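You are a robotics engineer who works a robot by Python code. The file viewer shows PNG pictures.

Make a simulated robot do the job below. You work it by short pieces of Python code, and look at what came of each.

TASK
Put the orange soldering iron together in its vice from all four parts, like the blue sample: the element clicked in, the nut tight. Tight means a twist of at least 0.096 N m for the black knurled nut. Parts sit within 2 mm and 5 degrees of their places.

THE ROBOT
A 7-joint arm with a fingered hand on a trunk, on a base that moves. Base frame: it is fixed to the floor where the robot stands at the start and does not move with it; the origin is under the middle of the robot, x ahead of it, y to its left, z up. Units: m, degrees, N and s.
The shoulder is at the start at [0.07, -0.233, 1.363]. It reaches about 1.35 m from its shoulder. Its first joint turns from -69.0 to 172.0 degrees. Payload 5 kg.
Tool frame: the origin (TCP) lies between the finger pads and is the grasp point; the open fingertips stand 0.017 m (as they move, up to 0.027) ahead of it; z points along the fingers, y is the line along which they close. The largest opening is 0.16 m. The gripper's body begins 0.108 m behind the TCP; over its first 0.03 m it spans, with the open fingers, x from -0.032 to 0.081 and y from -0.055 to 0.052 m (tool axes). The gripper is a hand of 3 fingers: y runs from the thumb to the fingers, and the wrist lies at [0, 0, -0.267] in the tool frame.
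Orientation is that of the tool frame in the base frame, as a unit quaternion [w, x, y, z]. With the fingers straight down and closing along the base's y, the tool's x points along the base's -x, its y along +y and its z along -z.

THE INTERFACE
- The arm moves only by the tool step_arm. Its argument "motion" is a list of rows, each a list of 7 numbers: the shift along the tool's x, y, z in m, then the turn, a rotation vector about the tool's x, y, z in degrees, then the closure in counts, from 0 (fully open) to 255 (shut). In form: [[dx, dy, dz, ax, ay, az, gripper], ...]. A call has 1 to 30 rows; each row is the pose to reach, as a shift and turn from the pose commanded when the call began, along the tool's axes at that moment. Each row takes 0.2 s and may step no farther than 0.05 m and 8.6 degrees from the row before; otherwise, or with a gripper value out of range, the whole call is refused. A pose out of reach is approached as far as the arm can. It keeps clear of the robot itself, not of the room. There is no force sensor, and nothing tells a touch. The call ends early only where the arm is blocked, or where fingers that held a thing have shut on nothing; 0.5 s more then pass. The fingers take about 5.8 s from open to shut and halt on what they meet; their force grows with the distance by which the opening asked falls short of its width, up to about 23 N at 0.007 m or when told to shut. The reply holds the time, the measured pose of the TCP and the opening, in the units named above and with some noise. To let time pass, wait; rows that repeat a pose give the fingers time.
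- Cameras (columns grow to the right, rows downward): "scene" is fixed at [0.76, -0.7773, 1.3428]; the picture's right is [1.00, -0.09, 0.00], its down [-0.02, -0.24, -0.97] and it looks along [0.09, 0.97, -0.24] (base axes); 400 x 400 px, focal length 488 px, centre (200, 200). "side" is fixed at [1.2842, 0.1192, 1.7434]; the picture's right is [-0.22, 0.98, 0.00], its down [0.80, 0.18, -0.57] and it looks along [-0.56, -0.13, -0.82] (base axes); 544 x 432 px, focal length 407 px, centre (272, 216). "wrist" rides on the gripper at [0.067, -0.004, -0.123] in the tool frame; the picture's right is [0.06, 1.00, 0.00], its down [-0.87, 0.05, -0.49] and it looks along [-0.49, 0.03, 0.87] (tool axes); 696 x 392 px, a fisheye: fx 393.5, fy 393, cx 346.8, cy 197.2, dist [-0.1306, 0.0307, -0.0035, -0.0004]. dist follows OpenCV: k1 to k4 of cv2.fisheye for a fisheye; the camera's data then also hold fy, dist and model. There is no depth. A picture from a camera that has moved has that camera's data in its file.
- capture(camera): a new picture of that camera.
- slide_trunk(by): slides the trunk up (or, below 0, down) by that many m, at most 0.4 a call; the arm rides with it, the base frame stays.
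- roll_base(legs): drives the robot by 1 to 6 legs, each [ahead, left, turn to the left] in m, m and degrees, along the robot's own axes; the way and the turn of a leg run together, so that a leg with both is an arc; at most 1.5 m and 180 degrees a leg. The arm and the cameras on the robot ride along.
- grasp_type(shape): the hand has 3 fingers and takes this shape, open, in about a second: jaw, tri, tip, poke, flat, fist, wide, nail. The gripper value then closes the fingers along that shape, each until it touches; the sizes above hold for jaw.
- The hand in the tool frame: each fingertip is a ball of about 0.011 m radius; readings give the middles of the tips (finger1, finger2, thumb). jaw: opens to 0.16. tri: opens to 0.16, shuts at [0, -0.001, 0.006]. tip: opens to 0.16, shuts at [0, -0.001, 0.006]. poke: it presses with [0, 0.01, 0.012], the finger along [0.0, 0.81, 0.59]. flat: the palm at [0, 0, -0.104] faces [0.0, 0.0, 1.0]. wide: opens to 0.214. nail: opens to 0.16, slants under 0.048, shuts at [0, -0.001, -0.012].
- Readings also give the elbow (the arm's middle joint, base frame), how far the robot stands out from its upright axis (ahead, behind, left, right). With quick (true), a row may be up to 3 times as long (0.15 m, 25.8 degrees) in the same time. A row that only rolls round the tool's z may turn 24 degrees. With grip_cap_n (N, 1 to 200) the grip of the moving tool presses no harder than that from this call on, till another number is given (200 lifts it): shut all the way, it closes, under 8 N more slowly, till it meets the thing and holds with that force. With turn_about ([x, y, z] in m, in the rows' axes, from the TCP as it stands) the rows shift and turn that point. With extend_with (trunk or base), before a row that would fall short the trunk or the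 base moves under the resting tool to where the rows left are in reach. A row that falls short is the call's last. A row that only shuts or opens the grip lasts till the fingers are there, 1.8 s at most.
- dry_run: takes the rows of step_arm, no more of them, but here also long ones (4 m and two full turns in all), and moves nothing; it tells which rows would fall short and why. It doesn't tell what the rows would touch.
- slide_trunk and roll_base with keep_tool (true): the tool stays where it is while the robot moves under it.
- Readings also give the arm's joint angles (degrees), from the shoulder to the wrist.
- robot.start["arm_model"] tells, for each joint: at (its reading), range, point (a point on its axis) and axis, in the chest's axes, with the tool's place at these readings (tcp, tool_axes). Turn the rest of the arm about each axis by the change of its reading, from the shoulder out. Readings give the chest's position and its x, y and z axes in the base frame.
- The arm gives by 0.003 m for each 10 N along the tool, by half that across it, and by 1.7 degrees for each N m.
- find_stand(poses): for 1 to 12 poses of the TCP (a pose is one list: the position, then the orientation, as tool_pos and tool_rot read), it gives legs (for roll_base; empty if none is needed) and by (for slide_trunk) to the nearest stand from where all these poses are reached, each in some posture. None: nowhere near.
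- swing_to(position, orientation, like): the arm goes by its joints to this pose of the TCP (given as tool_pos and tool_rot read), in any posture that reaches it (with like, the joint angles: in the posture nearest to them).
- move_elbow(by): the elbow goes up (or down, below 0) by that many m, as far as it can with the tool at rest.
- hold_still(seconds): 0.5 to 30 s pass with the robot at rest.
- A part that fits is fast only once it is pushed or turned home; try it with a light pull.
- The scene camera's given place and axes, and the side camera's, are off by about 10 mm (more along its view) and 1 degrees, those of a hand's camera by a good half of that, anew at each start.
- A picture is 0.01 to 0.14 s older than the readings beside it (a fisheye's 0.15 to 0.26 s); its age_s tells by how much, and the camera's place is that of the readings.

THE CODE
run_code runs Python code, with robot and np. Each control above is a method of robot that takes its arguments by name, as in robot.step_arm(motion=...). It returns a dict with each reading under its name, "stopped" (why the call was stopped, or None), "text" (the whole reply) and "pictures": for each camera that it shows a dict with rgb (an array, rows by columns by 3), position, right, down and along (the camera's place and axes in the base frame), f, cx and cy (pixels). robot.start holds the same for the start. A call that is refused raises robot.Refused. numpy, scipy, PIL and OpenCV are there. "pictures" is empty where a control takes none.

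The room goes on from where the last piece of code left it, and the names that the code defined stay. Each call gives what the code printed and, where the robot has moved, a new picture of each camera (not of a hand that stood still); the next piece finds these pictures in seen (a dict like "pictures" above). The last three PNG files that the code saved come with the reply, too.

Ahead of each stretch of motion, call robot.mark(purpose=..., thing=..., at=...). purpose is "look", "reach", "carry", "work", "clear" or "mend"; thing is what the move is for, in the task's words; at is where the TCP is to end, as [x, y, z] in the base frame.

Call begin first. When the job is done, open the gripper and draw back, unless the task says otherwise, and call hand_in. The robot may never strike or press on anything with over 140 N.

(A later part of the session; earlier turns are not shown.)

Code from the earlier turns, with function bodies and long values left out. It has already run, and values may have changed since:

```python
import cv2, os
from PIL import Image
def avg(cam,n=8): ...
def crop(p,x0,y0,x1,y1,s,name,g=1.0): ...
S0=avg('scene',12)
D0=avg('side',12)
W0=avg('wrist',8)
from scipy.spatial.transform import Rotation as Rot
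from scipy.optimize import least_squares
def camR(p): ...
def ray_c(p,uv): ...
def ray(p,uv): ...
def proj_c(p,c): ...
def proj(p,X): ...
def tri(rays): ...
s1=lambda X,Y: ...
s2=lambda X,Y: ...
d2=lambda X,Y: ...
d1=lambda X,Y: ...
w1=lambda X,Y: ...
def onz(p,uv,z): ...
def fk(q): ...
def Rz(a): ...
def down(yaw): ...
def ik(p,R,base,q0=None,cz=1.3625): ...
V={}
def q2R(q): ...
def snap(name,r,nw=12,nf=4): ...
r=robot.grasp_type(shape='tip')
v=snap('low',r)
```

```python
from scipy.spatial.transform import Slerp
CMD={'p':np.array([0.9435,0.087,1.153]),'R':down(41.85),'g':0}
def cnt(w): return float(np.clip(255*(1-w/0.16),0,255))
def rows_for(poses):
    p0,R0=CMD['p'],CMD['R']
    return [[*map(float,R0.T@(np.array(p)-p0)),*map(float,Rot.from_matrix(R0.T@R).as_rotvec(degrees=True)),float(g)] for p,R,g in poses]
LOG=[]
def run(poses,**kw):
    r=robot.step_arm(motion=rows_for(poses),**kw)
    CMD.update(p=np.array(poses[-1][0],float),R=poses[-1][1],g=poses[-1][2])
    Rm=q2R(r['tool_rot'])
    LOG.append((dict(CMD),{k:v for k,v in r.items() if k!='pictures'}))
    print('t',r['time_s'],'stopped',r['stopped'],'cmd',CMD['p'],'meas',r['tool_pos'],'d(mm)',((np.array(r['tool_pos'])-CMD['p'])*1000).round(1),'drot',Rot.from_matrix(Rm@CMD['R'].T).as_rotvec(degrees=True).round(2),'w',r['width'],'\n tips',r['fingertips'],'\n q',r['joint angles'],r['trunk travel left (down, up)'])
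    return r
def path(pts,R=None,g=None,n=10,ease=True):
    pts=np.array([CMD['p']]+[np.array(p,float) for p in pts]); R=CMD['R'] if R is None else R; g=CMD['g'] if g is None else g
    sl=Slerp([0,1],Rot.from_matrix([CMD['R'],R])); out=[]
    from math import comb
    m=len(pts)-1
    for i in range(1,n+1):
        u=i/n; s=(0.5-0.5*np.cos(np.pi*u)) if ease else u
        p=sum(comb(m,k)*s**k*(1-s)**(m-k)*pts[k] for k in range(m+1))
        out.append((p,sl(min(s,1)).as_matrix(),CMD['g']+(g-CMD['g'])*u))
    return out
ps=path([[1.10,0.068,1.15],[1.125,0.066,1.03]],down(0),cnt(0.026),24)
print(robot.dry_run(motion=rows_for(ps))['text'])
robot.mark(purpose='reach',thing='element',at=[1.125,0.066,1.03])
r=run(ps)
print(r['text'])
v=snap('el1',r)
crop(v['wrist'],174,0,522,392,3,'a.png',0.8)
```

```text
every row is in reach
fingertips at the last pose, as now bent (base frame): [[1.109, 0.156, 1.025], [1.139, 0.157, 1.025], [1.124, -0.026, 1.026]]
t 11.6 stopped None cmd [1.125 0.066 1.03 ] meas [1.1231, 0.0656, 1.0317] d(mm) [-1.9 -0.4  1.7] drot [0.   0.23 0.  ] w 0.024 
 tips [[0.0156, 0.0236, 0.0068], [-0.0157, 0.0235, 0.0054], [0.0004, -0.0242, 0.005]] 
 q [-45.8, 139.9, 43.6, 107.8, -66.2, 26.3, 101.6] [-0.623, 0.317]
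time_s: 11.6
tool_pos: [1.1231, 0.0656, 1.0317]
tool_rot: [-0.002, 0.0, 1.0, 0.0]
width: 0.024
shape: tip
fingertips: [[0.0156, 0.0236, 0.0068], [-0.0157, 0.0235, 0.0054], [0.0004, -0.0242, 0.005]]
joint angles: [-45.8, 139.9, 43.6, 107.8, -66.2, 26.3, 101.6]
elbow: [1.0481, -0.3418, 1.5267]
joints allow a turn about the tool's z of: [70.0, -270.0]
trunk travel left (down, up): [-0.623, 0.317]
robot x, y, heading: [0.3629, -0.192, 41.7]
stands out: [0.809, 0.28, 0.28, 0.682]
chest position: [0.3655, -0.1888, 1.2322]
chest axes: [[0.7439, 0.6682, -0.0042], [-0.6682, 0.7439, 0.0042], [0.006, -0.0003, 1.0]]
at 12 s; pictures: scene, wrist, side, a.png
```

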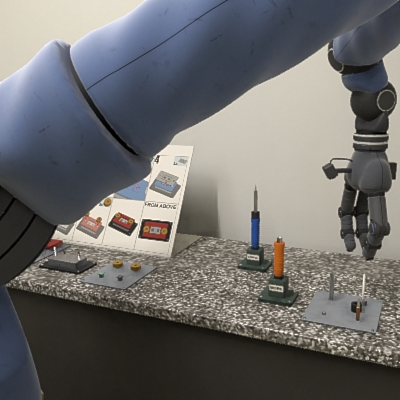

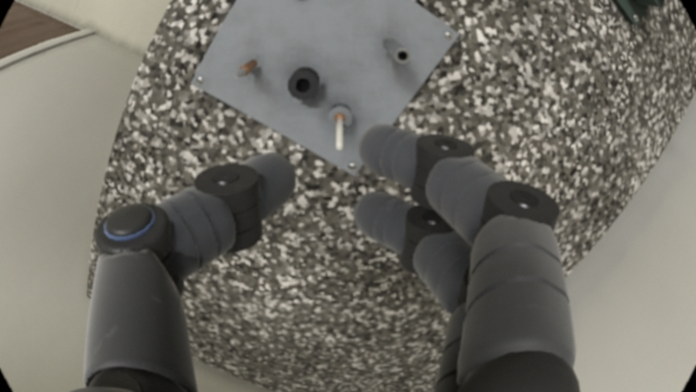

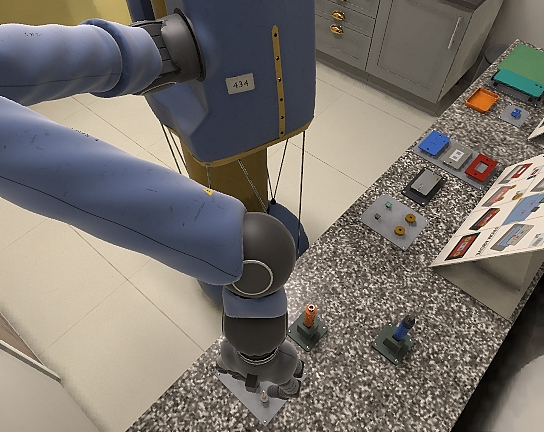

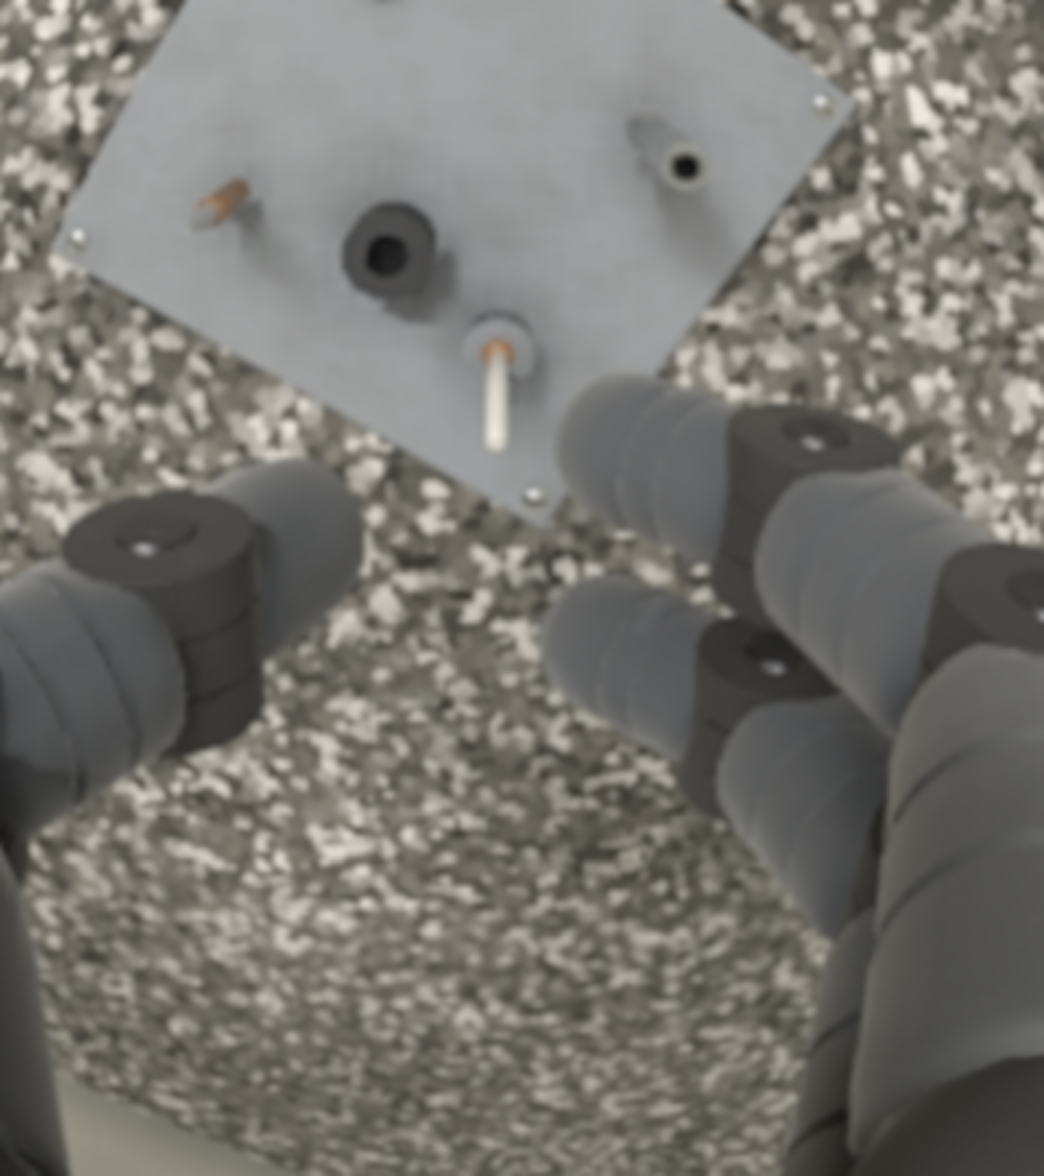

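```python
V['el1']['wrist']=avg('wrist',40); V['el1']['wrist'].pop('ims')
v=V['el1']
crop(v['wrist'],220,30,430,180,6,'a.png',1.0)
crop(v['scene'],315,170,400,330,7,'b.png',0.7)
crop(V['low']['wrist'],290,80,400,200,9,'c.png',1.0)
```

```text
at 12 s; pictures: a.png, b.png, c.png
```

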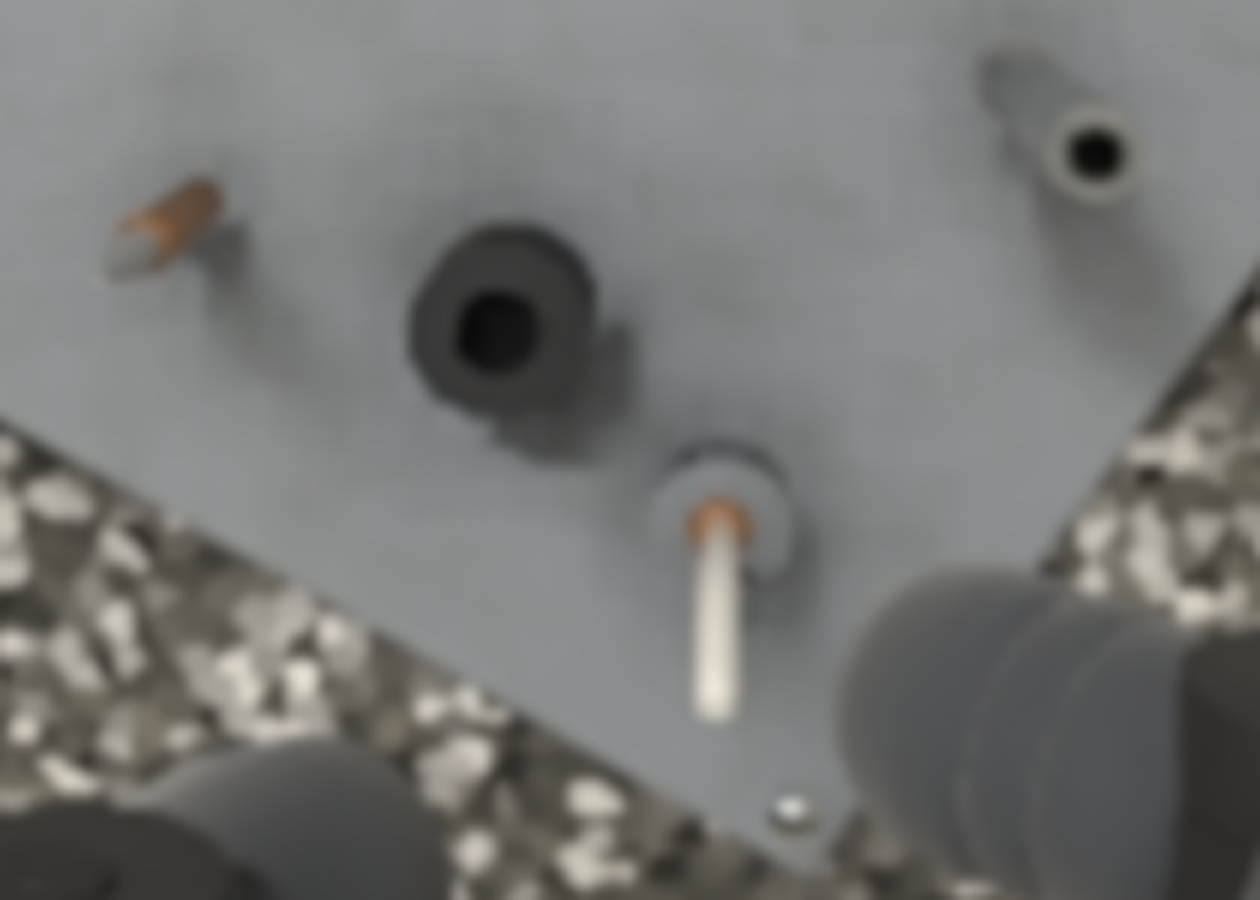

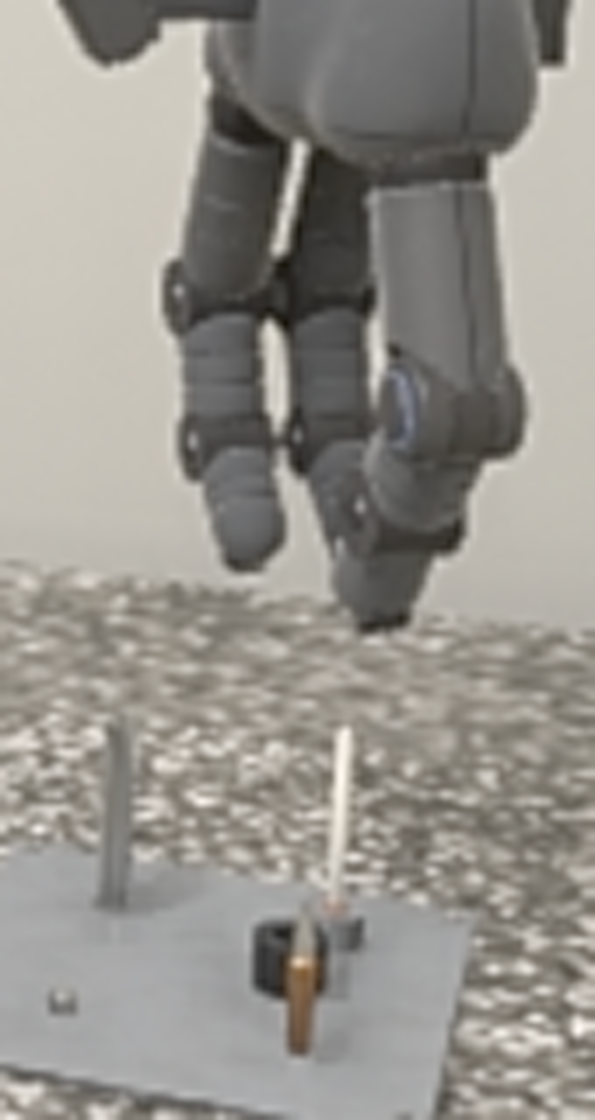

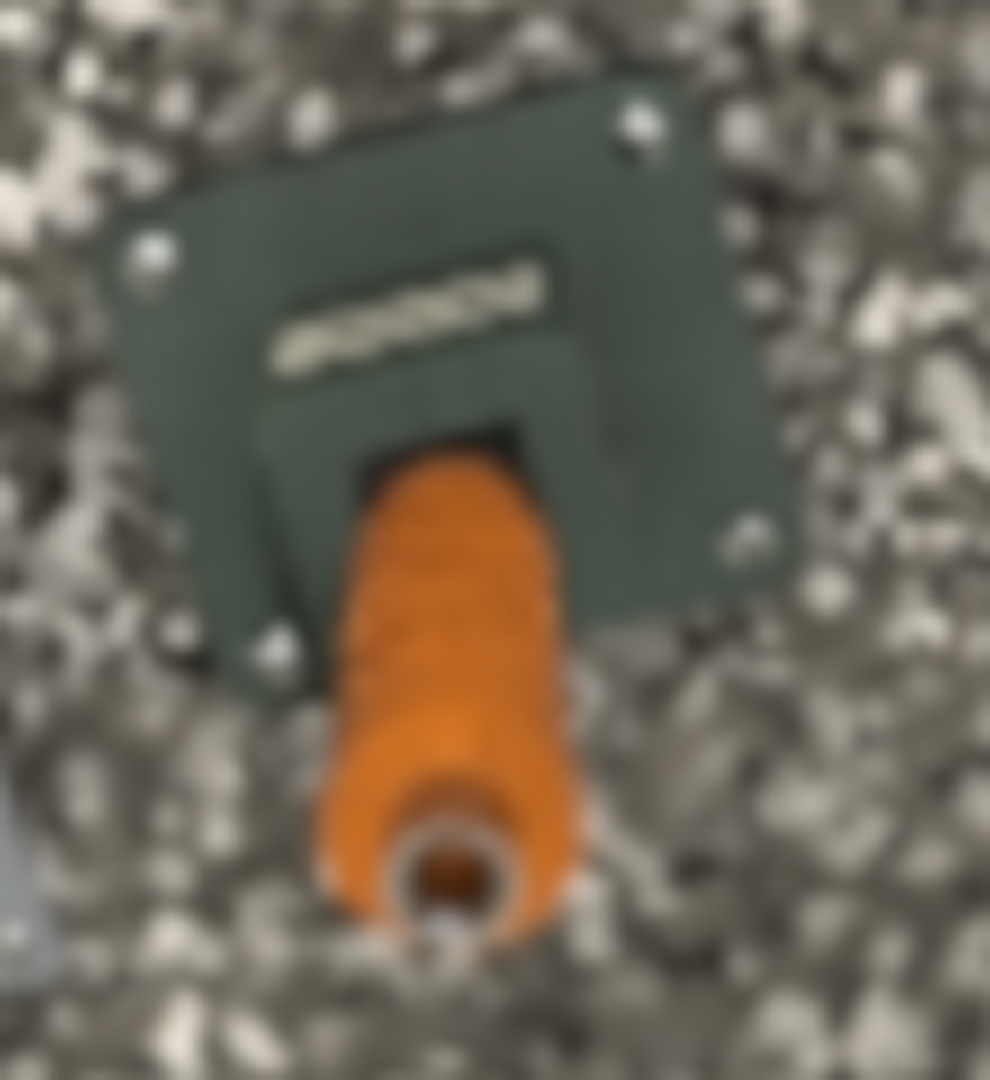

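```python
def setpose(p,o,R):
    q=dict(p); q['position']=np.array(o); q['right'],q['down'],q['along']=R.T; return q
def gray(p): return cv2.cvtColor(p['rgb'].astype(np.float32),cv2.COLOR_RGB2GRAY)
def ortho(p,z,x0,x1,y0,y1,res):
    xs=np.arange(x0,x1,res); ys=np.arange(y0,y1,res); X,Y=np.meshgrid(xs,ys)
    uv=proj(p,np.c_[X.ravel(),Y.ravel(),np.full(X.size,z)]).reshape(*X.shape,2).astype(np.float32)-0.5
    return cv2.remap(gray(p),uv[...,0],uv[...,1],cv2.INTER_CUBIC,borderValue=0)
# nominal hand-eye
for k in V:
    r=V[k]['r']; Rt=q2R(r['tool_rot']); w=V[k]['wrist']
    print(k,Rt.T@(w['position']-r['tool_pos']),Rot.from_matrix(Rt.T@camR(w)).as_rotvec(degrees=True))
l2=lambda X,Y:(X/2,Y/2); e3=lambda X,Y:(174+X/3,Y/3); e6=lambda X,Y:(220+X/6,30+Y/6); l9=lambda X,Y:(290+X/9,80+Y/9)
OBS={'sc1':{'scene':s2(105,635),'side':d2(387,288),'start':w1(287,205),'low':l2(506,153)},
'sc2':{'scene':s2(855,770),'side':d2(70,632),'low':l2(323,225),'el1':e3(77,238)},
'sc3':{'side':d2(439,1011),'el1':e3(533,497)},
'sc4':{'side':d2(760,628),'el1':e3(821,104),'low':l2(583,368)},
'v1':{'scene':s1(417,789),'side':d2(636,288),'start':w1(462,181),'low':l9(150,260)},
'v2':{'scene':s1(449,733),'side':d2(781,416),'low':l9(277,655)},
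'v3':{'side':d2(911,261),'low':l9(748,540)},
'v4':{'scene':s1(246,760),'low':l9(641,130)},
'otop':{'scene':s1(358,404),'side':d2(811,98),'low':l9(452,878)},
'sl_top':{'scene':s2(412,137),'side':d2(603,576),'low':l2(496,386),'el1':e6(1095,153)},
'el_top':{'scene':s2(761,155),'side':d2(430,770),'el1':e6(716,698),'start':w1(347,553)},
'el_base':{'scene':s2(745,433),'el1':e6(720,528),'low':l2(418,373)},
'nut_top':{'scene':s2(677,470),'side':d2(357,690),'el1':e6(496,331),'low':l2(405,320)},
'tip_base':{'scene':s2(689,662),'side':d2(231,632),'el1':e6(200,198),'low':l2(377,258)},
'peg':{'scene':s2(318,572),'side':d2(394,441),'low':l2(471,225)},
'b1':{'scene':s1(255,585),'side':d1(853,296),'low':l2(861,420)},
'b2':{'side':d1(956,377),'low':l2(872,487)},
'b3':{'side':d1(1027,275),'low':l2(956,464)},
'b4':{'scene':s1(124,569),'side':d1(925,199),'low':l2(950,396)}}
def cam0(n): return V['start'][n] if n in('scene','side') else V[n]['wrist']
for k,o in OBS.items():
    rs=[ray(cam0(n),uv) for n,uv in o.items() if n not in('scene','side')]
    if len(rs)>1: print(k,*tri(rs))
```

```text
start [ 0.0661 -0.0029 -0.1232] [-23.6396 -22.2656  84.4025]
base [ 0.0663 -0.0043 -0.1235] [-23.577  -22.1266  84.3605]
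low [ 0.0672 -0.005  -0.1244] [-23.7436 -22.0745  84.2729]
el1 [ 0.066  -0.0031 -0.123 ] [-23.4551 -22.1395  84.3787]
sc1 [1.0217 0.0273 0.8766] [np.float64(0.001968707991972126), np.float64(0.0019687079919722098)]
sc2 [ 1.1056 -0.0277  0.9213] [np.float64(0.0019116162435123109), np.float64(0.0019116162435122506)]
sc4 [1.071  0.1304 0.9122] [np.float64(0.0032296449569180975), np.float64(0.003229644956918104)]
v1 [1.0076 0.095  0.8799] [np.float64(0.002461873941599138), np.float64(0.002461873941599506)]
sl_top [1.0818 0.0937 0.9668] [np.float64(0.0028100072086774276), np.float64(0.002810007208677405)]
el_top [1.1328 0.0647 0.9632] [np.float64(0.0018512156480769678), np.float64(0.0018512156480769866)]
el_base [1.1268 0.0649 0.9339] [np.float64(0.002293349435965197), np.float64(0.0022933494359652093)]
nut_top [1.1076 0.0417 0.9335] [np.float64(0.0019377463527165755), np.float64(0.0019377463527167121)]
tip_base [1.0957 0.0094 0.9253] [np.float64(0.001299665912175642), np.float64(0.0012996659121755746)]
at 12 s; pictures: none, as the robot has not moved
```

```python
HE_t=np.array([0.0667,-0.004,-0.1233]); HE_R=Rot.from_rotvec([-23.60,-22.15,84.355],degrees=True).as_matrix()
def rv(a): return Rot.from_rotvec(a,degrees=True).as_matrix()
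def toolread(n):
    r=V[n]['r']; w=V[n]['wrist']; R1=q2R(r['tool_rot']); R2=camR(w)@HE_R.T
    R=Rot.from_matrix([R1,R2]).mean().as_matrix()
    return (np.array(r['tool_pos'])+w['position']-R2@HE_t)/2,R
ST={'he':np.zeros(6),'scene':np.zeros(6),'side':np.zeros(6),'z':np.array([905.])}
TR={}
def tool(n,S=None):
    S=S or ST
    if n not in TR: TR[n]=toolread(n)
    p,R=TR[n]; d=S.get(n,np.zeros(6)); return p+d[:3]/1000,rv(d[3:])@R
def handcam(S=None):
    S=S or ST; return setpose(W0,HE_t+S['he'][:3]/1000,HE_R@rv(S['he'][3:]))
def cam(n,S=None,at='start'):
    S=S or ST
    if n in('scene','side'):
        p=V[at][n]; return setpose(p,p['position']+S[n][:3]/1000,rv(S[n][3:])@camR(p))
    p,R=tool(n,S); return setpose(V[n]['wrist'],p+R@(HE_t+S['he'][:3]/1000),R@HE_R@rv(S['he'][3:]))
def rays_c(p,uv):
    uv=np.atleast_2d(uv)
    x=(uv[:,0]-p['cx'])/p['f']; y=(uv[:,1]-p['cy'])/p.get('fy',p['f'])
    if p.get('model')=='fisheye':
        td=np.hypot(x,y)+1e-12; k=p['dist']; t=td.copy()
        for i in range(8): t-=(t*(1+k[0]*t**2+k[1]*t**4+k[2]*t**6+k[3]*t**8)-td)/(1+3*k[0]*t**2+5*k[1]*t**4+7*k[2]*t**6+9*k[3]*t**8)
        return np.c_[np.sin(t)*x/td,np.sin(t)*y/td,np.cos(t)]
    d=np.c_[x,y,np.ones(len(x))]; return d/np.linalg.norm(d,axis=1)[:,None]
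def onzs(p,uv,z):
    d=rays_c(p,uv)@camR(p).T; o=p['position']; return o+d*((z-o[2])/d[:,2])[:,None]
MATCH={}; HOBS=[]; PT={}
def ba(views,verbose=True):
    keys=['he','scene','side','z']+views
    for k in views: ST.setdefault(k,np.zeros(6))
    def unpack(x):
        S=dict(ST);i=0
        for k in keys: S[k]=x[i:i+len(ST[k])];i+=len(ST[k])
        return S
    def f(x,rep=False):
        S=unpack(x); C={n:cam(n,S) for n in ['scene','side']+views}; res=[S['he']/[5,5,5,.6,.6,.6],S['scene']/[10,20,10,1,1,1],S['side']/[15,10,15,1,1,1]]
        for n in views: res.append(S[n]/[.4,.4,.4,.07,.07,.07])
        for k,o in OBS.items():
            o={n:u for n,u in o.items() if n in C}
            if len(o)<2: continue
            A=np.zeros((3,3));b=np.zeros(3)
            for n,uv in o.items():
                d=camR(C[n])@rays_c(C[n],uv)[0]; w=1/np.sum((C[n]['position']-[1.05,.08,.95])**2); M=w*(np.eye(3)-np.outer(d,d));A+=M;b+=M@C[n]['position']
            X=np.linalg.solve(A,b); e=[proj(C[n],X)-uv for n,uv in o.items()]; res+= [a/0.5 for a in e]
            if rep:
                PT[k]=X
                if verbose: print(k,X,{n:tuple(a.round(1).tolist()) for n,a in zip(o,e)})
        for (a,b),(ua,ub) in MATCH.items():
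            if a in C and b in C:
                e=proj(C[a],onzs(C[b],ub,S['z'][0]/1000))-ua; res.append(e.ravel()/0.3*min(1,(80/len(ua))**.5))
                if rep and verbose: print(a,b,len(ua),np.median(np.abs(e),0))
        for c,n,Xt,uv,sg in HOBS:
            if c=='wrist': e=proj(handcam(S),Xt)-uv
            else: p,R=tool(n,S); e=proj(C[c],p+R@Xt)-uv
            res.append(e/sg)
            if rep and verbose: print(c,n,e)
        return np.concatenate(res)
    s=least_squares(f,np.concatenate([ST[k] for k in keys]),loss='soft_l1',f_scale=1.5,diff_step=None,max_nfev=25)
    ST.update(unpack(s.x)); f(s.x,True)
    sd=np.sqrt(np.diag(np.linalg.inv(s.jac.T@s.jac))); SD=unpack(sd)
    for k in keys: print(k,ST[k].round(2),'+-',SD[k].round(2))
ba(['start','base','low','el1'])
ims=[ortho(cam(n),ST['z'][0]/1000,0.85,1.35,-0.15,0.35,0.001) for n in ['side','base','low','el1']]
Image.fromarray(np.clip(np.vstack([np.hstack(ims[:2]),np.hstack(ims[2:])]),0,255).astype(np.uint8)).save('a.png')
```

```text
sc1 [1.0055 0.0345 0.8948] {'scene': (0.2, 0.6), 'side': (-0.0, 0.2), 'start': (0.6, 0.4), 'low': (-0.0, -0.3)}
sc2 [ 1.1082 -0.0246  0.8969] {'scene': (-0.6, 0.4), 'side': (-0.5, -0.3), 'low': (-1.5, 0.2), 'el1': (0.7, -0.4)}
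sc3 [1.1731 0.0871 0.8963] {'side': (0.2, 0.0), 'el1': (-0.0, 0.0)}
sc4 [1.0699 0.1469 0.8936] {'side': (0.0, -0.3), 'el1': (-0.1, 0.1), 'low': (0.1, 0.0)}
v1 [0.9929 0.0995 0.8974] {'scene': (-0.7, 0.1), 'side': (-0.3, 0.3), 'start': (-0.3, 0.5), 'low': (0.2, 0.0)}
v2 [1.0182 0.1434 0.8969] {'scene': (0.3, -0.4), 'side': (-0.1, 0.3), 'low': (0.1, -0.2)}
v3 [0.9693 0.1715 0.8978] {'side': (0.2, -0.1), 'low': (-0.1, -0.0)}
v4 [0.9435 0.1276 0.8974] {'scene': (0.2, -0.0), 'low': (0.0, -0.0)}
otop [0.9801 0.1366 1.0192] {'scene': (-0.0, -0.0), 'side': (0.0, 0.0), 'low': (-0.0, -0.0)}
sl_top [1.0814 0.108  0.9504] {'scene': (-0.0, 0.5), 'side': (0.3, 0.5), 'low': (-0.1, 0.6), 'el1': (-0.2, -0.3)}
el_top [1.1327 0.0773 0.9607] {'scene': (0.1, -1.1), 'side': (0.2, -0.5), 'el1': (-0.0, 0.3), 'start': (-0.3, -1.0)}
el_base [1.1339 0.0769 0.906 ] {'scene': (0.2, -0.2), 'el1': (-0.0, 0.0), 'low': (0.1, -0.1)}
nut_top [1.1105 0.0518 0.9105] {'scene': (0.1, 0.8), 'side': (-0.2, 0.4), 'el1': (-0.0, -0.4), 'low': (-0.2, 0.6)}
tip_base [1.0982 0.0158 0.8973] {'scene': (-0.2, -0.9), 'side': (-0.0, -1.0), 'el1': (0.1, 0.5), 'low': (0.4, -0.7)}
peg [1.046  0.0463 0.8998] {'scene': (0.2, -0.3), 'side': (0.1, 0.2), 'low': (0.0, -0.1)}
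b1 [0.9809 0.2826 0.8952] {'scene': (0.5, 0.1), 'side': (0.1, -0.2), 'low': (0.0, -0.0)}
b2 [1.0062 0.3261 0.8954] {'side': (0.0, -0.0), 'low': (-0.0, -0.0)}
b3 [0.9572 0.3537 0.8945] {'side': (-0.1, 0.1), 'low': (0.0, 0.0)}
b4 [0.9321 0.3104 0.8934] {'scene': (-0.4, -0.0), 'side': (-0.0, 0.0), 'low': (-0.1, 0.1)}
Traceback (most recent call last):
  File "code12", line 66, in <module>
    ba(['start','base','low','el1'])
    ~~^^^^^^^^^^^^^^^^^^^^^^^^^^^^^^
  File "code12", line 64, in ba
    sd=np.sqrt(np.diag(np.linalg.inv(s.jac.T@s.jac))); SD=unpack(sd)
                       ~~~~~~~~~~~~~^^^^^^^^^^^^^^^
numpy.linalg.LinAlgError: Singular matrix
at 12 s; pictures: none, as the robot has not moved
```

```python
print(ST)
ST['z']=np.array([890.5])
def granite_mask(p):
    g=gray(p); m=cv2.GaussianBlur(g,(0,0),4); s=np.sqrt(cv2.GaussianBlur((g-m)**2,(0,0),3))
    return cv2.erode((s>7).astype(np.uint8),np.ones((9,9)))>0
def warp(pa,pb,z):
    H,W=pa['rgb'].shape[:2]; U,Vv=np.meshgrid(np.arange(W)+.5,np.arange(H)+.5)
    X=onzs(pa,np.c_[U.ravel(),Vv.ravel()],z); uv=proj(pb,X).reshape(H,W,2).astype(np.float32)
    n=X[:,0]*.497+X[:,1]*.868; t=X[:,0]*.868-X[:,1]*.497
    ok=((n>.49)&(n<.9)&(t>.5)&(t<1.3)).reshape(H,W)
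    g=cv2.remap(gray(pb),uv[...,0]-.5,uv[...,1]-.5,cv2.INTER_CUBIC); m=cv2.remap(granite_mask(pb).astype(np.uint8),uv[...,0]-.5,uv[...,1]-.5,cv2.INTER_NEAREST)>0
    return g,m&ok&granite_mask(pa),uv
def match(a,b,h=9,sr=6,step=14,thr=0.75):
    pa,pb=cam(a),cam(b); g,m,uv=warp(pa,pb,ST['z'][0]/1000); ga=cv2.GaussianBlur(gray(pa),(0,0),0.8); g=cv2.GaussianBlur(g,(0,0),0.8)
    H,W=g.shape; ua=[];ub=[];ds=[]
    for y in range(h+sr,H-h-sr,step):
        for x in range(h+sr,W-h-sr,step):
            if not m[y-h:y+h+1,x-h:x+h+1].all(): continue
            c=cv2.matchTemplate(ga[y-h-sr:y+h+sr+1,x-h-sr:x+h+sr+1],g[y-h:y+h+1,x-h:x+h+1],cv2.TM_CCOEFF_NORMED)
            j,i=np.unravel_index(c.argmax(),c.shape)
            if c[j,i]<thr or min(i,j)==0 or max(i,j)==2*sr: continue
            gx=(c[j,i+1]-c[j,i-1])/2; gy=(c[j+1,i]-c[j-1,i])/2
            hxy=(c[j+1,i+1]+c[j-1,i-1]-c[j+1,i-1]-c[j-1,i+1])/4
            d=-np.linalg.solve([[c[j,i+1]+c[j,i-1]-2*c[j,i],hxy],[hxy,c[j+1,i]+c[j-1,i]-2*c[j,i]]],[gx,gy])
            if np.abs(d).max()>1: continue
            d=d+[i-sr,j-sr]
            ua.append([x+.5+d[0],y+.5+d[1]]);ub.append(uv[y,x]);ds.append(d)
    if len(ua)>5: MATCH[(a,b)]=(np.array(ua),np.array(ub,float)); print(a,b,len(ua),np.median(ds,0),np.std(ds,0))
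    else: print(a,b,'none')
for it in range(2):
    for a,b in [('base','low'),('low','el1'),('base','el1'),('side','low'),('side','el1'),('side','base'),('start','base'),('scene','base'),('scene','low')]: match(a,b)
    ba(['start','base','low','el1'],verbose=it==1)
def draw(p,x0,y0,x1,y1,s,name,curves=(),g=0.8):
    c=cv2.resize(np.ascontiguousarray(p['rgb'][y0:y1,x0:x1]).astype(np.float32),None,fx=s,fy=s,interpolation=cv2.INTER_CUBIC)
    c=np.ascontiguousarray((255*(np.clip(c,0,255)/255)**g).astype(np.uint8))
    for X,col in curves:
        uv=(proj(p,np.atleast_2d(X))-[x0,y0])*s-.5
        if len(uv)==1: cv2.drawMarker(c,tuple(int(round(a)) for a in uv[0]),col,cv2.MARKER_CROSS,9,1)
        else: cv2.polylines(c,[np.round(uv*16).astype(np.int32)],False,col,1,cv2.LINE_AA,4)
    if name: Image.fromarray(c).save(name)
    return c
def circ(c,r,n=(0,0,1)):
    n=np.array(n,float);n/=np.linalg.norm(n); a=np.cross(n,[.3,.9,.1]);a/=np.linalg.norm(a);b=np.cross(n,a);t=np.linspace(0,2*np.pi,50)[:,None]
    return np.array(c)+r*(np.cos(t)*a+np.sin(t)*b)
def ball(p,c,r): return circ(c,r,np.array(c)-p['position'])
def tipsw(n):
    p,R=tool(n); return np.array(V[n]['r']['fingertips'])@R.T+p
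RED=(255,0,0);GRN=(0,255,0);CYA=(0,255,255)
c=cam('el1'); draw(c,180,100,500,280,4,'a.png',[(ball(c,t,.011),RED) for t in tipsw('el1')])
c=cam('low'); draw(c,60,100,620,280,2.5,'b.png',[(ball(c,t,.011),RED) for t in tipsw('low')])
c=cam('scene',at='low'); a=draw(c,200,130,340,210,7,None,[(ball(c,t,.011),RED) for t in tipsw('low')])
c=cam('side',at='low'); b=draw(c,225,210,365,300,7,None,[(ball(c,t,.011),RED) for t in tipsw('low')])
Image.fromarray(np.vstack([a,b])).save('c.png')
```

```text
{'he': array([ 3.1932, 14.9981, -1.1052, -0.1186, -0.2212,  0.3758]), 'scene': array([-16.4558,  11.3496,  -9.0605,  -0.272 ,   0.6212,  -0.0612]), 'side': array([ 1.5603, 11.6561, 11.2477, -0.3038, -0.4865, -0.6186]), 'z': array([988.7398]), 'start': array([ 0.0768,  0.0021, -0.0146, -0.0006, -0.0011, -0.0165]), 'base': array([ 0., -0.,  0.,  0., -0., -0.]), 'low': array([-0.0631, -0.0764,  0.2127, -0.0195, -0.0036, -0.0005]), 'el1': array([ 0.0018,  0.0553, -0.1875,  0.0144, -0.0117,  0.0097])}
base low 253 [-0.1486 -0.3242] [0.1089 0.1571]
low el1 103 [-0.3039 -0.398 ] [0.3481 0.5741]
base el1 86 [-0.4282 -0.5424] [0.307 0.363]
side low 65 [0.6574 1.1002] [0.3033 0.6522]
side el1 32 [-0.0148  0.9235] [0.3714 0.6645]
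side base 77 [0.9087 1.2657] [0.3588 0.7153]
start base 17 [ 0.8907 -0.6062] [0.6996 0.4999]
scene base 19 [0.0952 1.2014] [0.1127 0.4163]
scene low 18 [0.0348 1.2185] [0.1249 0.3552]
he [ 5.81  8.33 -2.68 -0.22  0.21  0.87] +- [0.8  1.1  4.98 0.06 0.06 0.11]
scene [-15.4   10.9  -18.41   0.68   1.07  -0.26] +- [2.17 1.91 5.32 0.11 0.06 0.13]
side [ 8.63  3.82  4.41 -0.1   0.38 -0.5 ] +- [1.45 2.43 5.08 0.12 0.08 0.12]
z [897.45] +- [5.02]
start [ 0.11  0.01  0.1   0.   -0.04 -0.04] +- [0.4  0.4  0.38 0.06 0.06 0.06]
base [ 0.73 -0.12 -0.2  -0.03  0.09  0.  ] +- [0.63 0.31 0.35 0.05 0.05 0.04]
low [-0.92  0.04  1.36  0.    0.01 -0.  ] +- [0.64 0.31 0.38 0.04 0.05 0.04]
el1 [-0.06  0.05 -0.66 -0.03 -0.04  0.03] +- [0.4  0.4  0.46 0.05 0.05 0.04]
base low 251 [ 0.0035 -0.0064] [0.0595 0.0575]
low el1 103 [ 0.0051 -0.0026] [0.0924 0.0607]
base el1 85 [-0.0185  0.0014] [0.079  0.0667]
side low 63 [-0.0077  0.0088] [0.0424 0.0411]
side el1 34 [ 0.0051 -0.0186] [0.0391 0.0401]
side base 79 [-0.0063  0.0159] [0.0432 0.0478]
start base 15 [0.0347 0.    ] [0.132  0.0568]
scene base 21 [0.0153 0.0185] [0.0847 0.048 ]
scene low 20 [0.0052 0.0225] [0.0914 0.0579]
sc1 [1.0031 0.0311 0.9016] {'scene': (0.2, 0.6), 'side': (0.3, 0.2), 'start': (0.7, 0.5), 'low': (-0.1, -0.4)}
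sc2 [ 1.1047 -0.0273  0.9012] {'scene': (-0.5, 0.6), 'side': (-0.2, -0.1), 'low': (-1.1, 0.3), 'el1': (0.4, -0.4)}
sc3 [1.1689 0.0826 0.9018] {'side': (0.1, 0.0), 'el1': (-0.0, 0.0)}
sc4 [1.0675 0.1418 0.9004] {'side': (0.0, 0.1), 'el1': (0.1, -0.0), 'low': (-0.2, -0.1)}
v1 [0.9907 0.0953 0.9053] {'scene': (-0.8, 0.2), 'side': (-0.0, 0.3), 'start': (-0.4, 0.6), 'low': (0.2, -0.1)}
v2 [1.0158 0.1383 0.9055] {'scene': (0.3, -0.4), 'side': (0.1, 0.2), 'low': (0.1, -0.2)}
v3 [0.9676 0.166  0.9074] {'side': (0.4, -0.1), 'low': (-0.2, -0.1)}
v4 [0.9421 0.1231 0.9064] {'scene': (0.2, -0.0), 'low': (0.0, -0.0)}
otop [0.9793 0.1309 1.0257] {'scene': (-0.1, 0.3), 'side': (0.1, -0.2), 'low': (-0.1, 0.1)}
sl_top [1.0785 0.1027 0.9568] {'scene': (-0.2, 0.7), 'side': (0.2, 0.1), 'low': (-0.2, 0.4), 'el1': (-0.1, -0.2)}
el_top [1.1287 0.0725 0.9665] {'scene': (-0.5, -1.1), 'side': (0.2, -1.4), 'el1': (-0.1, 0.7), 'start': (-0.1, -1.9)}
el_base [1.13   0.0725 0.9123] {'scene': (-0.0, -0.1), 'el1': (-0.1, 0.1), 'low': (0.2, -0.0)}
nut_top [1.1071 0.0479 0.9163] {'scene': (-0.1, 0.9), 'side': (-0.1, 0.3), 'el1': (-0.2, -0.3), 'low': (-0.0, 0.7)}
tip_base [1.095  0.0127 0.9024] {'scene': (-0.2, -0.6), 'side': (0.2, -0.8), 'el1': (-0.2, 0.5), 'low': (0.7, -0.6)}
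peg [1.0432 0.0426 0.9064] {'scene': (0.2, -0.2), 'side': (0.3, 0.1), 'low': (-0.0, -0.1)}
b1 [0.9793 0.275  0.9066] {'scene': (0.5, 0.3), 'side': (0.0, -0.4), 'low': (0.1, 0.1)}
b2 [1.0045 0.318  0.9064] {'side': (0.0, -0.0), 'low': (-0.0, -0.0)}
b3 [0.9563 0.3449 0.9065] {'side': (-0.2, 0.1), 'low': (0.1, 0.0)}
b4 [0.9314 0.3021 0.9058] {'scene': (-0.3, 0.1), 'side': (-0.1, -0.1), 'low': (-0.0, 0.1)}
base low 251 [0.0378 0.0336]
low el1 103 [0.0613 0.0394]
base el1 85 [0.0544 0.0474]
side low 63 [0.0196 0.0272]
side el1 34 [0.025  0.0256]
side base 79 [0.0247 0.0277]
start base 15 [0.1021 0.044 ]
scene base 21 [0.0571 0.0327]
scene low 20 [0.0574 0.0319]
he [ 5.81  8.43 -2.66 -0.23  0.21  0.87] +- [0.79 1.09 4.98 0.06 0.06 0.11]
scene [-15.27  10.58 -18.3    0.69   1.07  -0.25] +- [2.09 1.85 5.26 0.1  0.06 0.13]
side [ 8.94  3.98  4.42 -0.1   0.4  -0.5 ] +- [1.44 2.42 5.08 0.11 0.07 0.12]
z [897.46] +- [5.02]
start [ 0.1   0.01  0.07  0.   -0.04 -0.04] +- [0.4  0.4  0.38 0.06 0.05 0.06]
base [ 0.71 -0.11 -0.18 -0.03  0.08  0.  ] +- [0.61 0.31 0.35 0.05 0.05 0.04]
low [-0.89  0.04  1.4   0.    0.   -0.  ] +- [0.62 0.31 0.38 0.04 0.05 0.04]
el1 [-0.05  0.06 -0.62 -0.03 -0.03  0.03] +- [0.39 0.4  0.46 0.05 0.05 0.04]
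at 12 s; pictures: a.png, b.png, c.png
```

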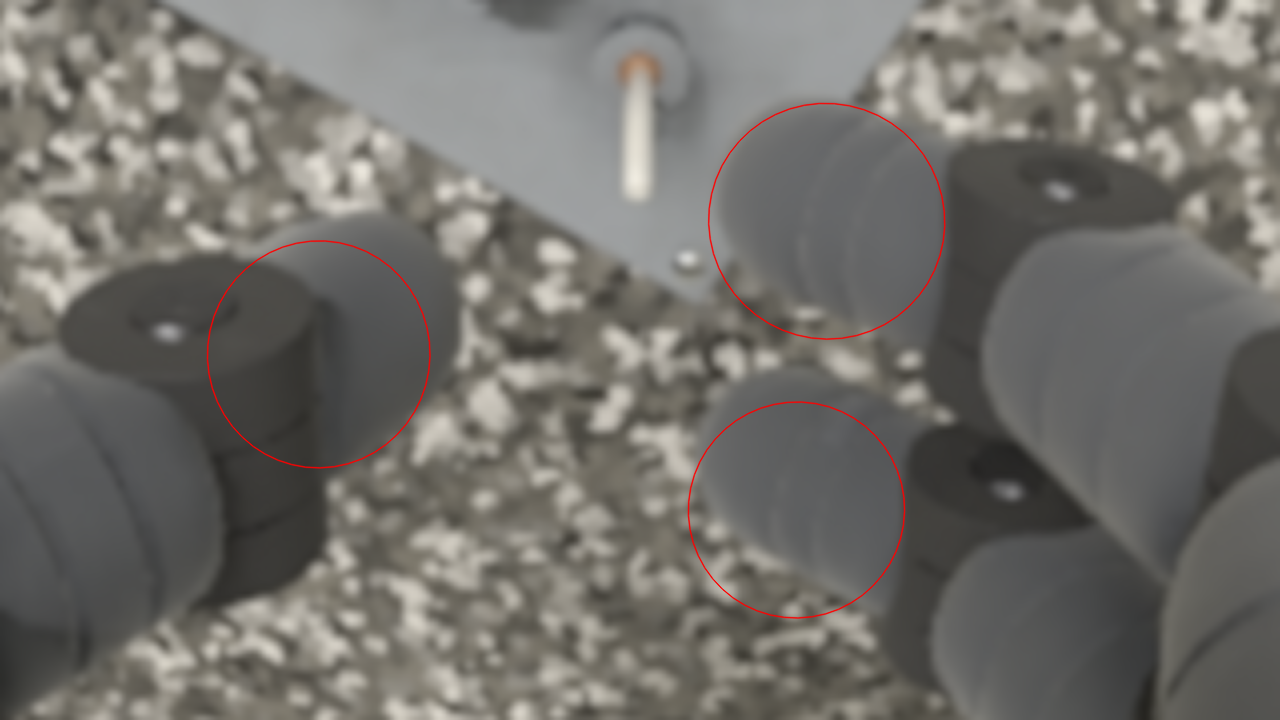

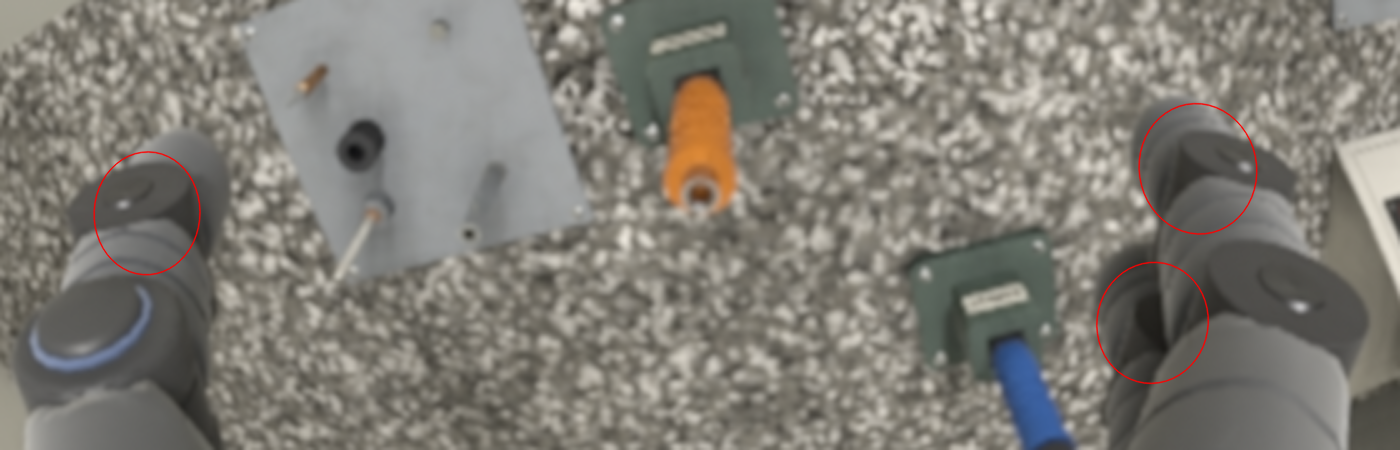

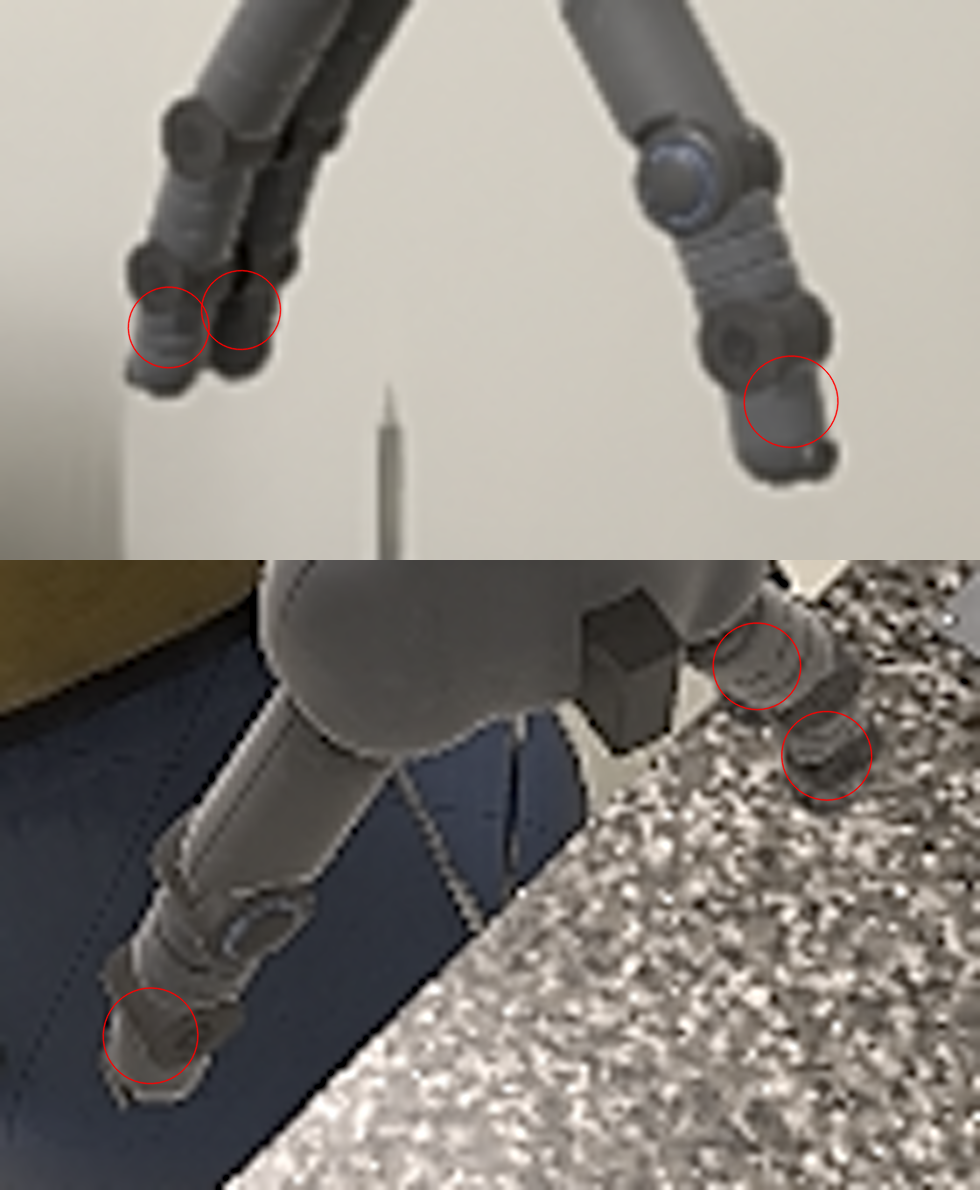

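```python
from scipy.ndimage import map_coordinates, gaussian_filter1d
def radial(p,c,angs,r0,r1,sign=1,img=None):
    g=gray(p) if img is None else img; out=[]; rs=np.arange(r0,r1,0.1)
    for a in np.radians(angs):
        d=np.array([np.cos(a),np.sin(a)]); pts=np.array(c)+rs[:,None]*d
        v=map_coordinates(g,[pts[:,1]-.5,pts[:,0]-.5],order=3,prefilter=False); gr=sign*gaussian_filter1d(v,3,order=1)
        out.append(pts[gr.argmax()])
    return np.array(out)
OPEN=np.array([[0.0152,0.0903,0.006],[-0.0152,0.0903,0.006],[0,-0.0922,0.0051]])
T24=np.array([[0.0152,0.0236,0.006],[-0.0152,0.0236,0.006],[0,-0.0242,0.005]])
SIL=[]
for n,f,angs in [('start',2,range(0,181,15)),('start',1,range(0,181,15)),('start',0,range(0,150,15)),('base',2,range(90,181,15)),('base',0,range(30,100,15)),('base',1,range(0,130,15)),('low',2,range(90,181,15)),('low',0,range(30,100,15)),('low',1,range(0,130,15))]:
    c=cam('scene',at=n); p,R=tool(n); X=p+R@(OPEN[f]+[0,0,.008]); rr=.011*c['f']/np.linalg.norm(X-c['position'])
    SIL.append(('scene',n,f,OPEN[f],radial(c,proj(c,X),list(angs),rr*.55,rr*1.5)))
a4=lambda L:np.array(L)/4+[180,100]
SIL.append(('wrist','el1',2,T24[2],a4([(340,214),(375,211),(410,221),(440,250),(457,285),(460,320),(452,360)])))
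SIL.append(('wrist','el1',0,T24[0],a4([(825,101),(780,107),(745,131),(722,170),(717,205),(730,250),(760,283)])))
SIL.append(('wrist','el1',1,T24[1],a4([(790,368),(750,375),(715,403),(697,450),(703,490),(730,525)])))
SIL.append(('wrist','start',2,OPEN[2],radial(W0,(131,174),list(range(-130,10,15)),12,30)))
def fitsil(verbose=True):
    def f(x):
        res=[]
        for c,n,fi,Xt,uv in SIL:
            rad=x[0] if fi<2 else x[1]
            if c=='wrist': C=handcam(); X=Xt+x[2:5]/1000
            else: C=cam(c); p,R=tool(n); X=p+R@(Xt+[0,0,x[4]/1000])+x[5:8]/1000
            d=rays_c(C,uv)@camR(C).T; res.append(np.linalg.norm(np.cross(d,X-C['position']),axis=1)*1000-rad)
        return res
    s=least_squares(lambda x:np.r_[np.concatenate(f(x)),x[5:8]*.1],[11,11,0,0,8,0,0,0],loss='soft_l1',f_scale=.3)
    print(s.x)
    for a,b in zip(SIL,f(s.x)): print(a[:3],b.round(1))
fitsil()
```

```text
[10.3153 11.4585 -2.5935  0.8568 12.3949 -1.1133  2.1915  3.3227]
('scene', 'start', 2) [ 0.1 -0.4 -0.3 -0.3 -0.3 -0.1 -0.2 -0.1  0.2  0.7 -0.1 -0.1 -0. ]
('scene', 'start', 1) [-0.1 -0.2  0.1  0.2  0.1  0.4  0.1  0.  -0.1 -0.5 -0.3 -0.7 -0.1]
('scene', 'start', 0) [-0.  -0.1  0.1  0.2  0.3  0.4  0.3 -0.1 -0.2 -0.4]
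('scene', 'base', 2) [-1.1 -1.1 -0.5  0.1  0.5  0.8  1.3]
('scene', 'base', 0) [ 2.2 -0.4 -1.4 -1.  -0.7]
('scene', 'base', 1) [-1.  -1.2 -1.6 -1.6 -1.7 -1.2 -1.  -1.  -0.4]
('scene', 'low', 2) [ 0.4  0.4  0.5  0.1  0.2 -0.1  0.5]
('scene', 'low', 0) [0.5 0.4 0.6 0.9 0.5]
('scene', 'low', 1) [ 0.7  0.7  0.6  0.5  0.7  0.5  0.4  0.3 -0.3]
('wrist', 'el1', 2) [0.  0.6 0.9 0.8 0.6 0.2 0.1]
('wrist', 'el1', 0) [-0.   0.1  0.1  0.1  0.1 -0.  -0.2]
('wrist', 'el1', 1) [-0.3  0.1  0.3  0.3  0.1 -0.4]
('wrist', 'start', 2) [-3.4 -0.6 -0.2 -0.3 -0.5  0.2 -0.1 -0.2 -0.4 -0.7]
at 12 s; pictures: none, as the robot has not moved
```

```python
ST['rad']=np.array([10.3,11.5]); USE_SIL=True
def ba(views,verbose=True,fixed=()):
    keys=[k for k in ['he','scene','side','z','rad']+views if k not in fixed]
    for k in views: ST.setdefault(k,np.zeros(6))
    def unpack(x):
        S=dict(ST);i=0
        for k in keys: S[k]=x[i:i+len(ST[k])];i+=len(ST[k])
        return S
    def f(x,rep=False):
        S=unpack(x); C={n:cam(n,S) for n in ['scene','side']+views}; res=[S['he']/[6,6,9,.6,.6,.6],S['scene']/[10,20,10,1,1,1],S['side']/[15,10,15,1,1,1],(S['rad']-[10.5,11.5])/1]
        for n in views: res.append(S[n]/[.4,.4,.4,.07,.07,.07])
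        for k,o in OBS.items():
            o={n:u for n,u in o.items() if n in C}
            if len(o)<2 or not rep: continue
            A=np.zeros((3,3));b=np.zeros(3)
            for n,uv in o.items():
                d=camR(C[n])@rays_c(C[n],uv)[0]; w=1/np.sum((C[n]['position']-[1.05,.08,.95])**2); M=w*(np.eye(3)-np.outer(d,d));A+=M;b+=M@C[n]['position']
            X=np.linalg.solve(A,b); e=[proj(C[n],X)-uv for n,uv in o.items()]
            PT[k]=X
            if verbose: print(k,X,{n:tuple(a.round(1).tolist()) for n,a in zip(o,e)})
        for (a,b),(ua,ub) in MATCH.items():
            if a in C and b in C:
                e=proj(C[a],onzs(C[b],ub,S['z'][0]/1000))-ua; res.append(e.ravel()/0.1*min(1,(60/len(ua))**.5))
        for c,n,fi,Xt,uv in SIL:
            if c=='wrist': Cc=handcam(S); X=Xt
            else: Cc=C[c]; p,R=tool(n,S); X=p+R@Xt
            d=rays_c(Cc,uv)@camR(Cc).T; e=np.linalg.norm(np.cross(d,X-Cc['position']),axis=1)*1000-S['rad'][int(fi==2)]
            res.append(e/0.5*(2/len(e))**.5)
            if rep and verbose>1: print(c,n,fi,e.round(1))
        return np.concatenate(res)
    s=least_squares(f,np.concatenate([ST[k] for k in keys]),loss='soft_l1',f_scale=2,max_nfev=15)
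    ST.update(unpack(s.x)); f(s.x,True)
    sd=np.sqrt(np.diag(np.linalg.inv(s.jac.T@s.jac))); SD=unpack(sd)
    for k in keys: print(k,ST[k].round(2),'+-',SD[k].round(2))
VIEWS=['start','base','low','el1']
ba(VIEWS,2)
c=cam('el1'); draw(c,180,100,500,280,4,'a.png',[(ball(c,t,rr/1000),RED) for t,rr in zip(T24@tool('el1')[1].T+tool('el1')[0],ST['rad'][[0,0,1]])])
```

```text
sc1 [1.0031 0.0296 0.9093] {'scene': (-0.1, 0.7), 'side': (0.2, 0.3), 'start': (0.7, 0.5), 'low': (-0.2, -0.4)}
sc2 [ 1.1047 -0.0287  0.9089] {'scene': (-1.0, 0.7), 'side': (-0.2, -0.1), 'low': (-1.1, 0.3), 'el1': (0.4, -0.3)}
sc3 [1.169  0.0811 0.9095] {'side': (0.2, 0.0), 'el1': (-0.0, 0.0)}
sc4 [1.0675 0.1403 0.9081] {'side': (0.0, 0.1), 'el1': (0.1, -0.0), 'low': (-0.1, -0.1)}
v1 [0.9908 0.0938 0.913 ] {'scene': (-0.9, 0.3), 'side': (-0.0, 0.4), 'start': (-0.4, 0.7), 'low': (0.2, -0.0)}
v2 [1.0159 0.1369 0.9132] {'scene': (0.2, -0.3), 'side': (0.1, 0.2), 'low': (0.0, -0.2)}
v3 [0.9677 0.1646 0.9151] {'side': (0.4, -0.1), 'low': (-0.2, -0.1)}
v4 [0.9422 0.1216 0.9142] {'scene': (0.1, -0.0), 'low': (0.0, -0.0)}
otop [0.9794 0.1294 1.0336] {'scene': (-0.3, 0.3), 'side': (0.2, -0.3), 'low': (-0.2, 0.2)}
sl_top [1.0785 0.1013 0.9647] {'scene': (-0.5, 0.7), 'side': (0.3, 0.1), 'low': (-0.2, 0.5), 'el1': (-0.1, -0.2)}
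el_top [1.1288 0.071  0.9742] {'scene': (-0.7, -1.1), 'side': (0.3, -1.4), 'el1': (-0.1, 0.8), 'start': (-0.1, -1.9)}
el_base [1.13   0.0711 0.92  ] {'scene': (-0.2, -0.1), 'el1': (-0.1, 0.1), 'low': (0.2, -0.0)}
nut_top [1.1071 0.0465 0.924 ] {'scene': (-0.4, 0.9), 'side': (-0.0, 0.3), 'el1': (-0.2, -0.3), 'low': (-0.0, 0.7)}
tip_base [1.095  0.0112 0.9101] {'scene': (-0.5, -0.5), 'side': (0.2, -0.8), 'el1': (-0.2, 0.6), 'low': (0.7, -0.6)}
peg [1.0433 0.0411 0.9141] {'scene': (-0.1, -0.1), 'side': (0.3, 0.2), 'low': (-0.1, -0.1)}
b1 [0.9794 0.2736 0.9143] {'scene': (0.5, 0.3), 'side': (0.1, -0.4), 'low': (0.1, 0.0)}
b2 [1.0046 0.3166 0.9141] {'side': (0.0, -0.0), 'low': (-0.0, -0.0)}
b3 [0.9564 0.3436 0.9143] {'side': (-0.2, 0.1), 'low': (0.1, 0.0)}
b4 [0.9314 0.3007 0.9136] {'scene': (-0.2, 0.1), 'side': (-0.1, -0.1), 'low': (-0.0, 0.1)}
scene start 2 [-0.  -0.5 -0.4 -0.3 -0.3 -0.1 -0.2 -0.1  0.2  0.6 -0.3 -0.4 -0.3]
scene start 1 [-0.6 -0.6 -0.2  0.   0.   0.3  0.2  0.1 -0.  -0.4 -0.3 -0.7 -0.1]
scene start 0 [-0.6 -0.6 -0.3 -0.1  0.1  0.3  0.3 -0.1 -0.1 -0.3]
scene base 2 [-0.8 -0.7 -0.1  0.5  0.7  0.9  1.2]
scene base 0 [ 1.9 -0.6 -1.4 -0.8 -0.4]
scene base 1 [-1.7 -1.8 -1.9 -1.8 -1.7 -1.1 -0.6 -0.5  0.2]
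scene low 2 [ 0.6  0.6  0.6  0.1  0.1 -0.3  0.2]
scene low 0 [0.3 0.3 0.6 1.  0.7]
scene low 1 [ 0.3  0.4  0.4  0.4  0.7  0.6  0.6  0.5 -0. ]
wrist el1 2 [-0.6 -0.1  0.4  0.2  0.1 -0.2 -0.4]
wrist el1 0 [-1.  -0.3  0.2  0.6  0.8  0.8  0.4]
wrist el1 1 [-0.4  0.5  1.   1.   0.7 -0.2]
wrist start 2 [-5.  -1.9 -1.1 -0.7 -0.5  0.6  0.8  0.9  0.9  0.7]
he [  6.01   6.9  -10.85  -0.19   0.21   0.91] +- [0.28 0.3  0.38 0.04 0.05 0.07]
scene [-12.81   7.72  -9.06   0.65   1.16  -0.13] +- [1.08 1.01 0.64 0.04 0.02 0.08]
side [ 9.57  1.29 11.95 -0.03  0.44 -0.54] +- [0.69 0.96 0.76 0.05 0.03 0.07]
z [905.19] +- [0.57]
rad [10.57 11.71] +- [0.24 0.25]
start [ 0.01  0.15  0.2  -0.02 -0.06 -0.04] +- [0.38 0.39 0.32 0.05 0.04 0.04]
base [ 0.53 -0.19 -0.21 -0.02  0.14  0.02] +- [0.32 0.25 0.3  0.04 0.04 0.04]
low [-1.52 -0.06  1.17  0.02  0.01  0.01] +- [0.31 0.24 0.31 0.04 0.04 0.04]
el1 [ 0.28  0.09 -1.07 -0.03 -0.03  0.04] +- [0.37 0.31 0.38 0.04 0.04 0.04]
at 12 s; pictures: a.png
```

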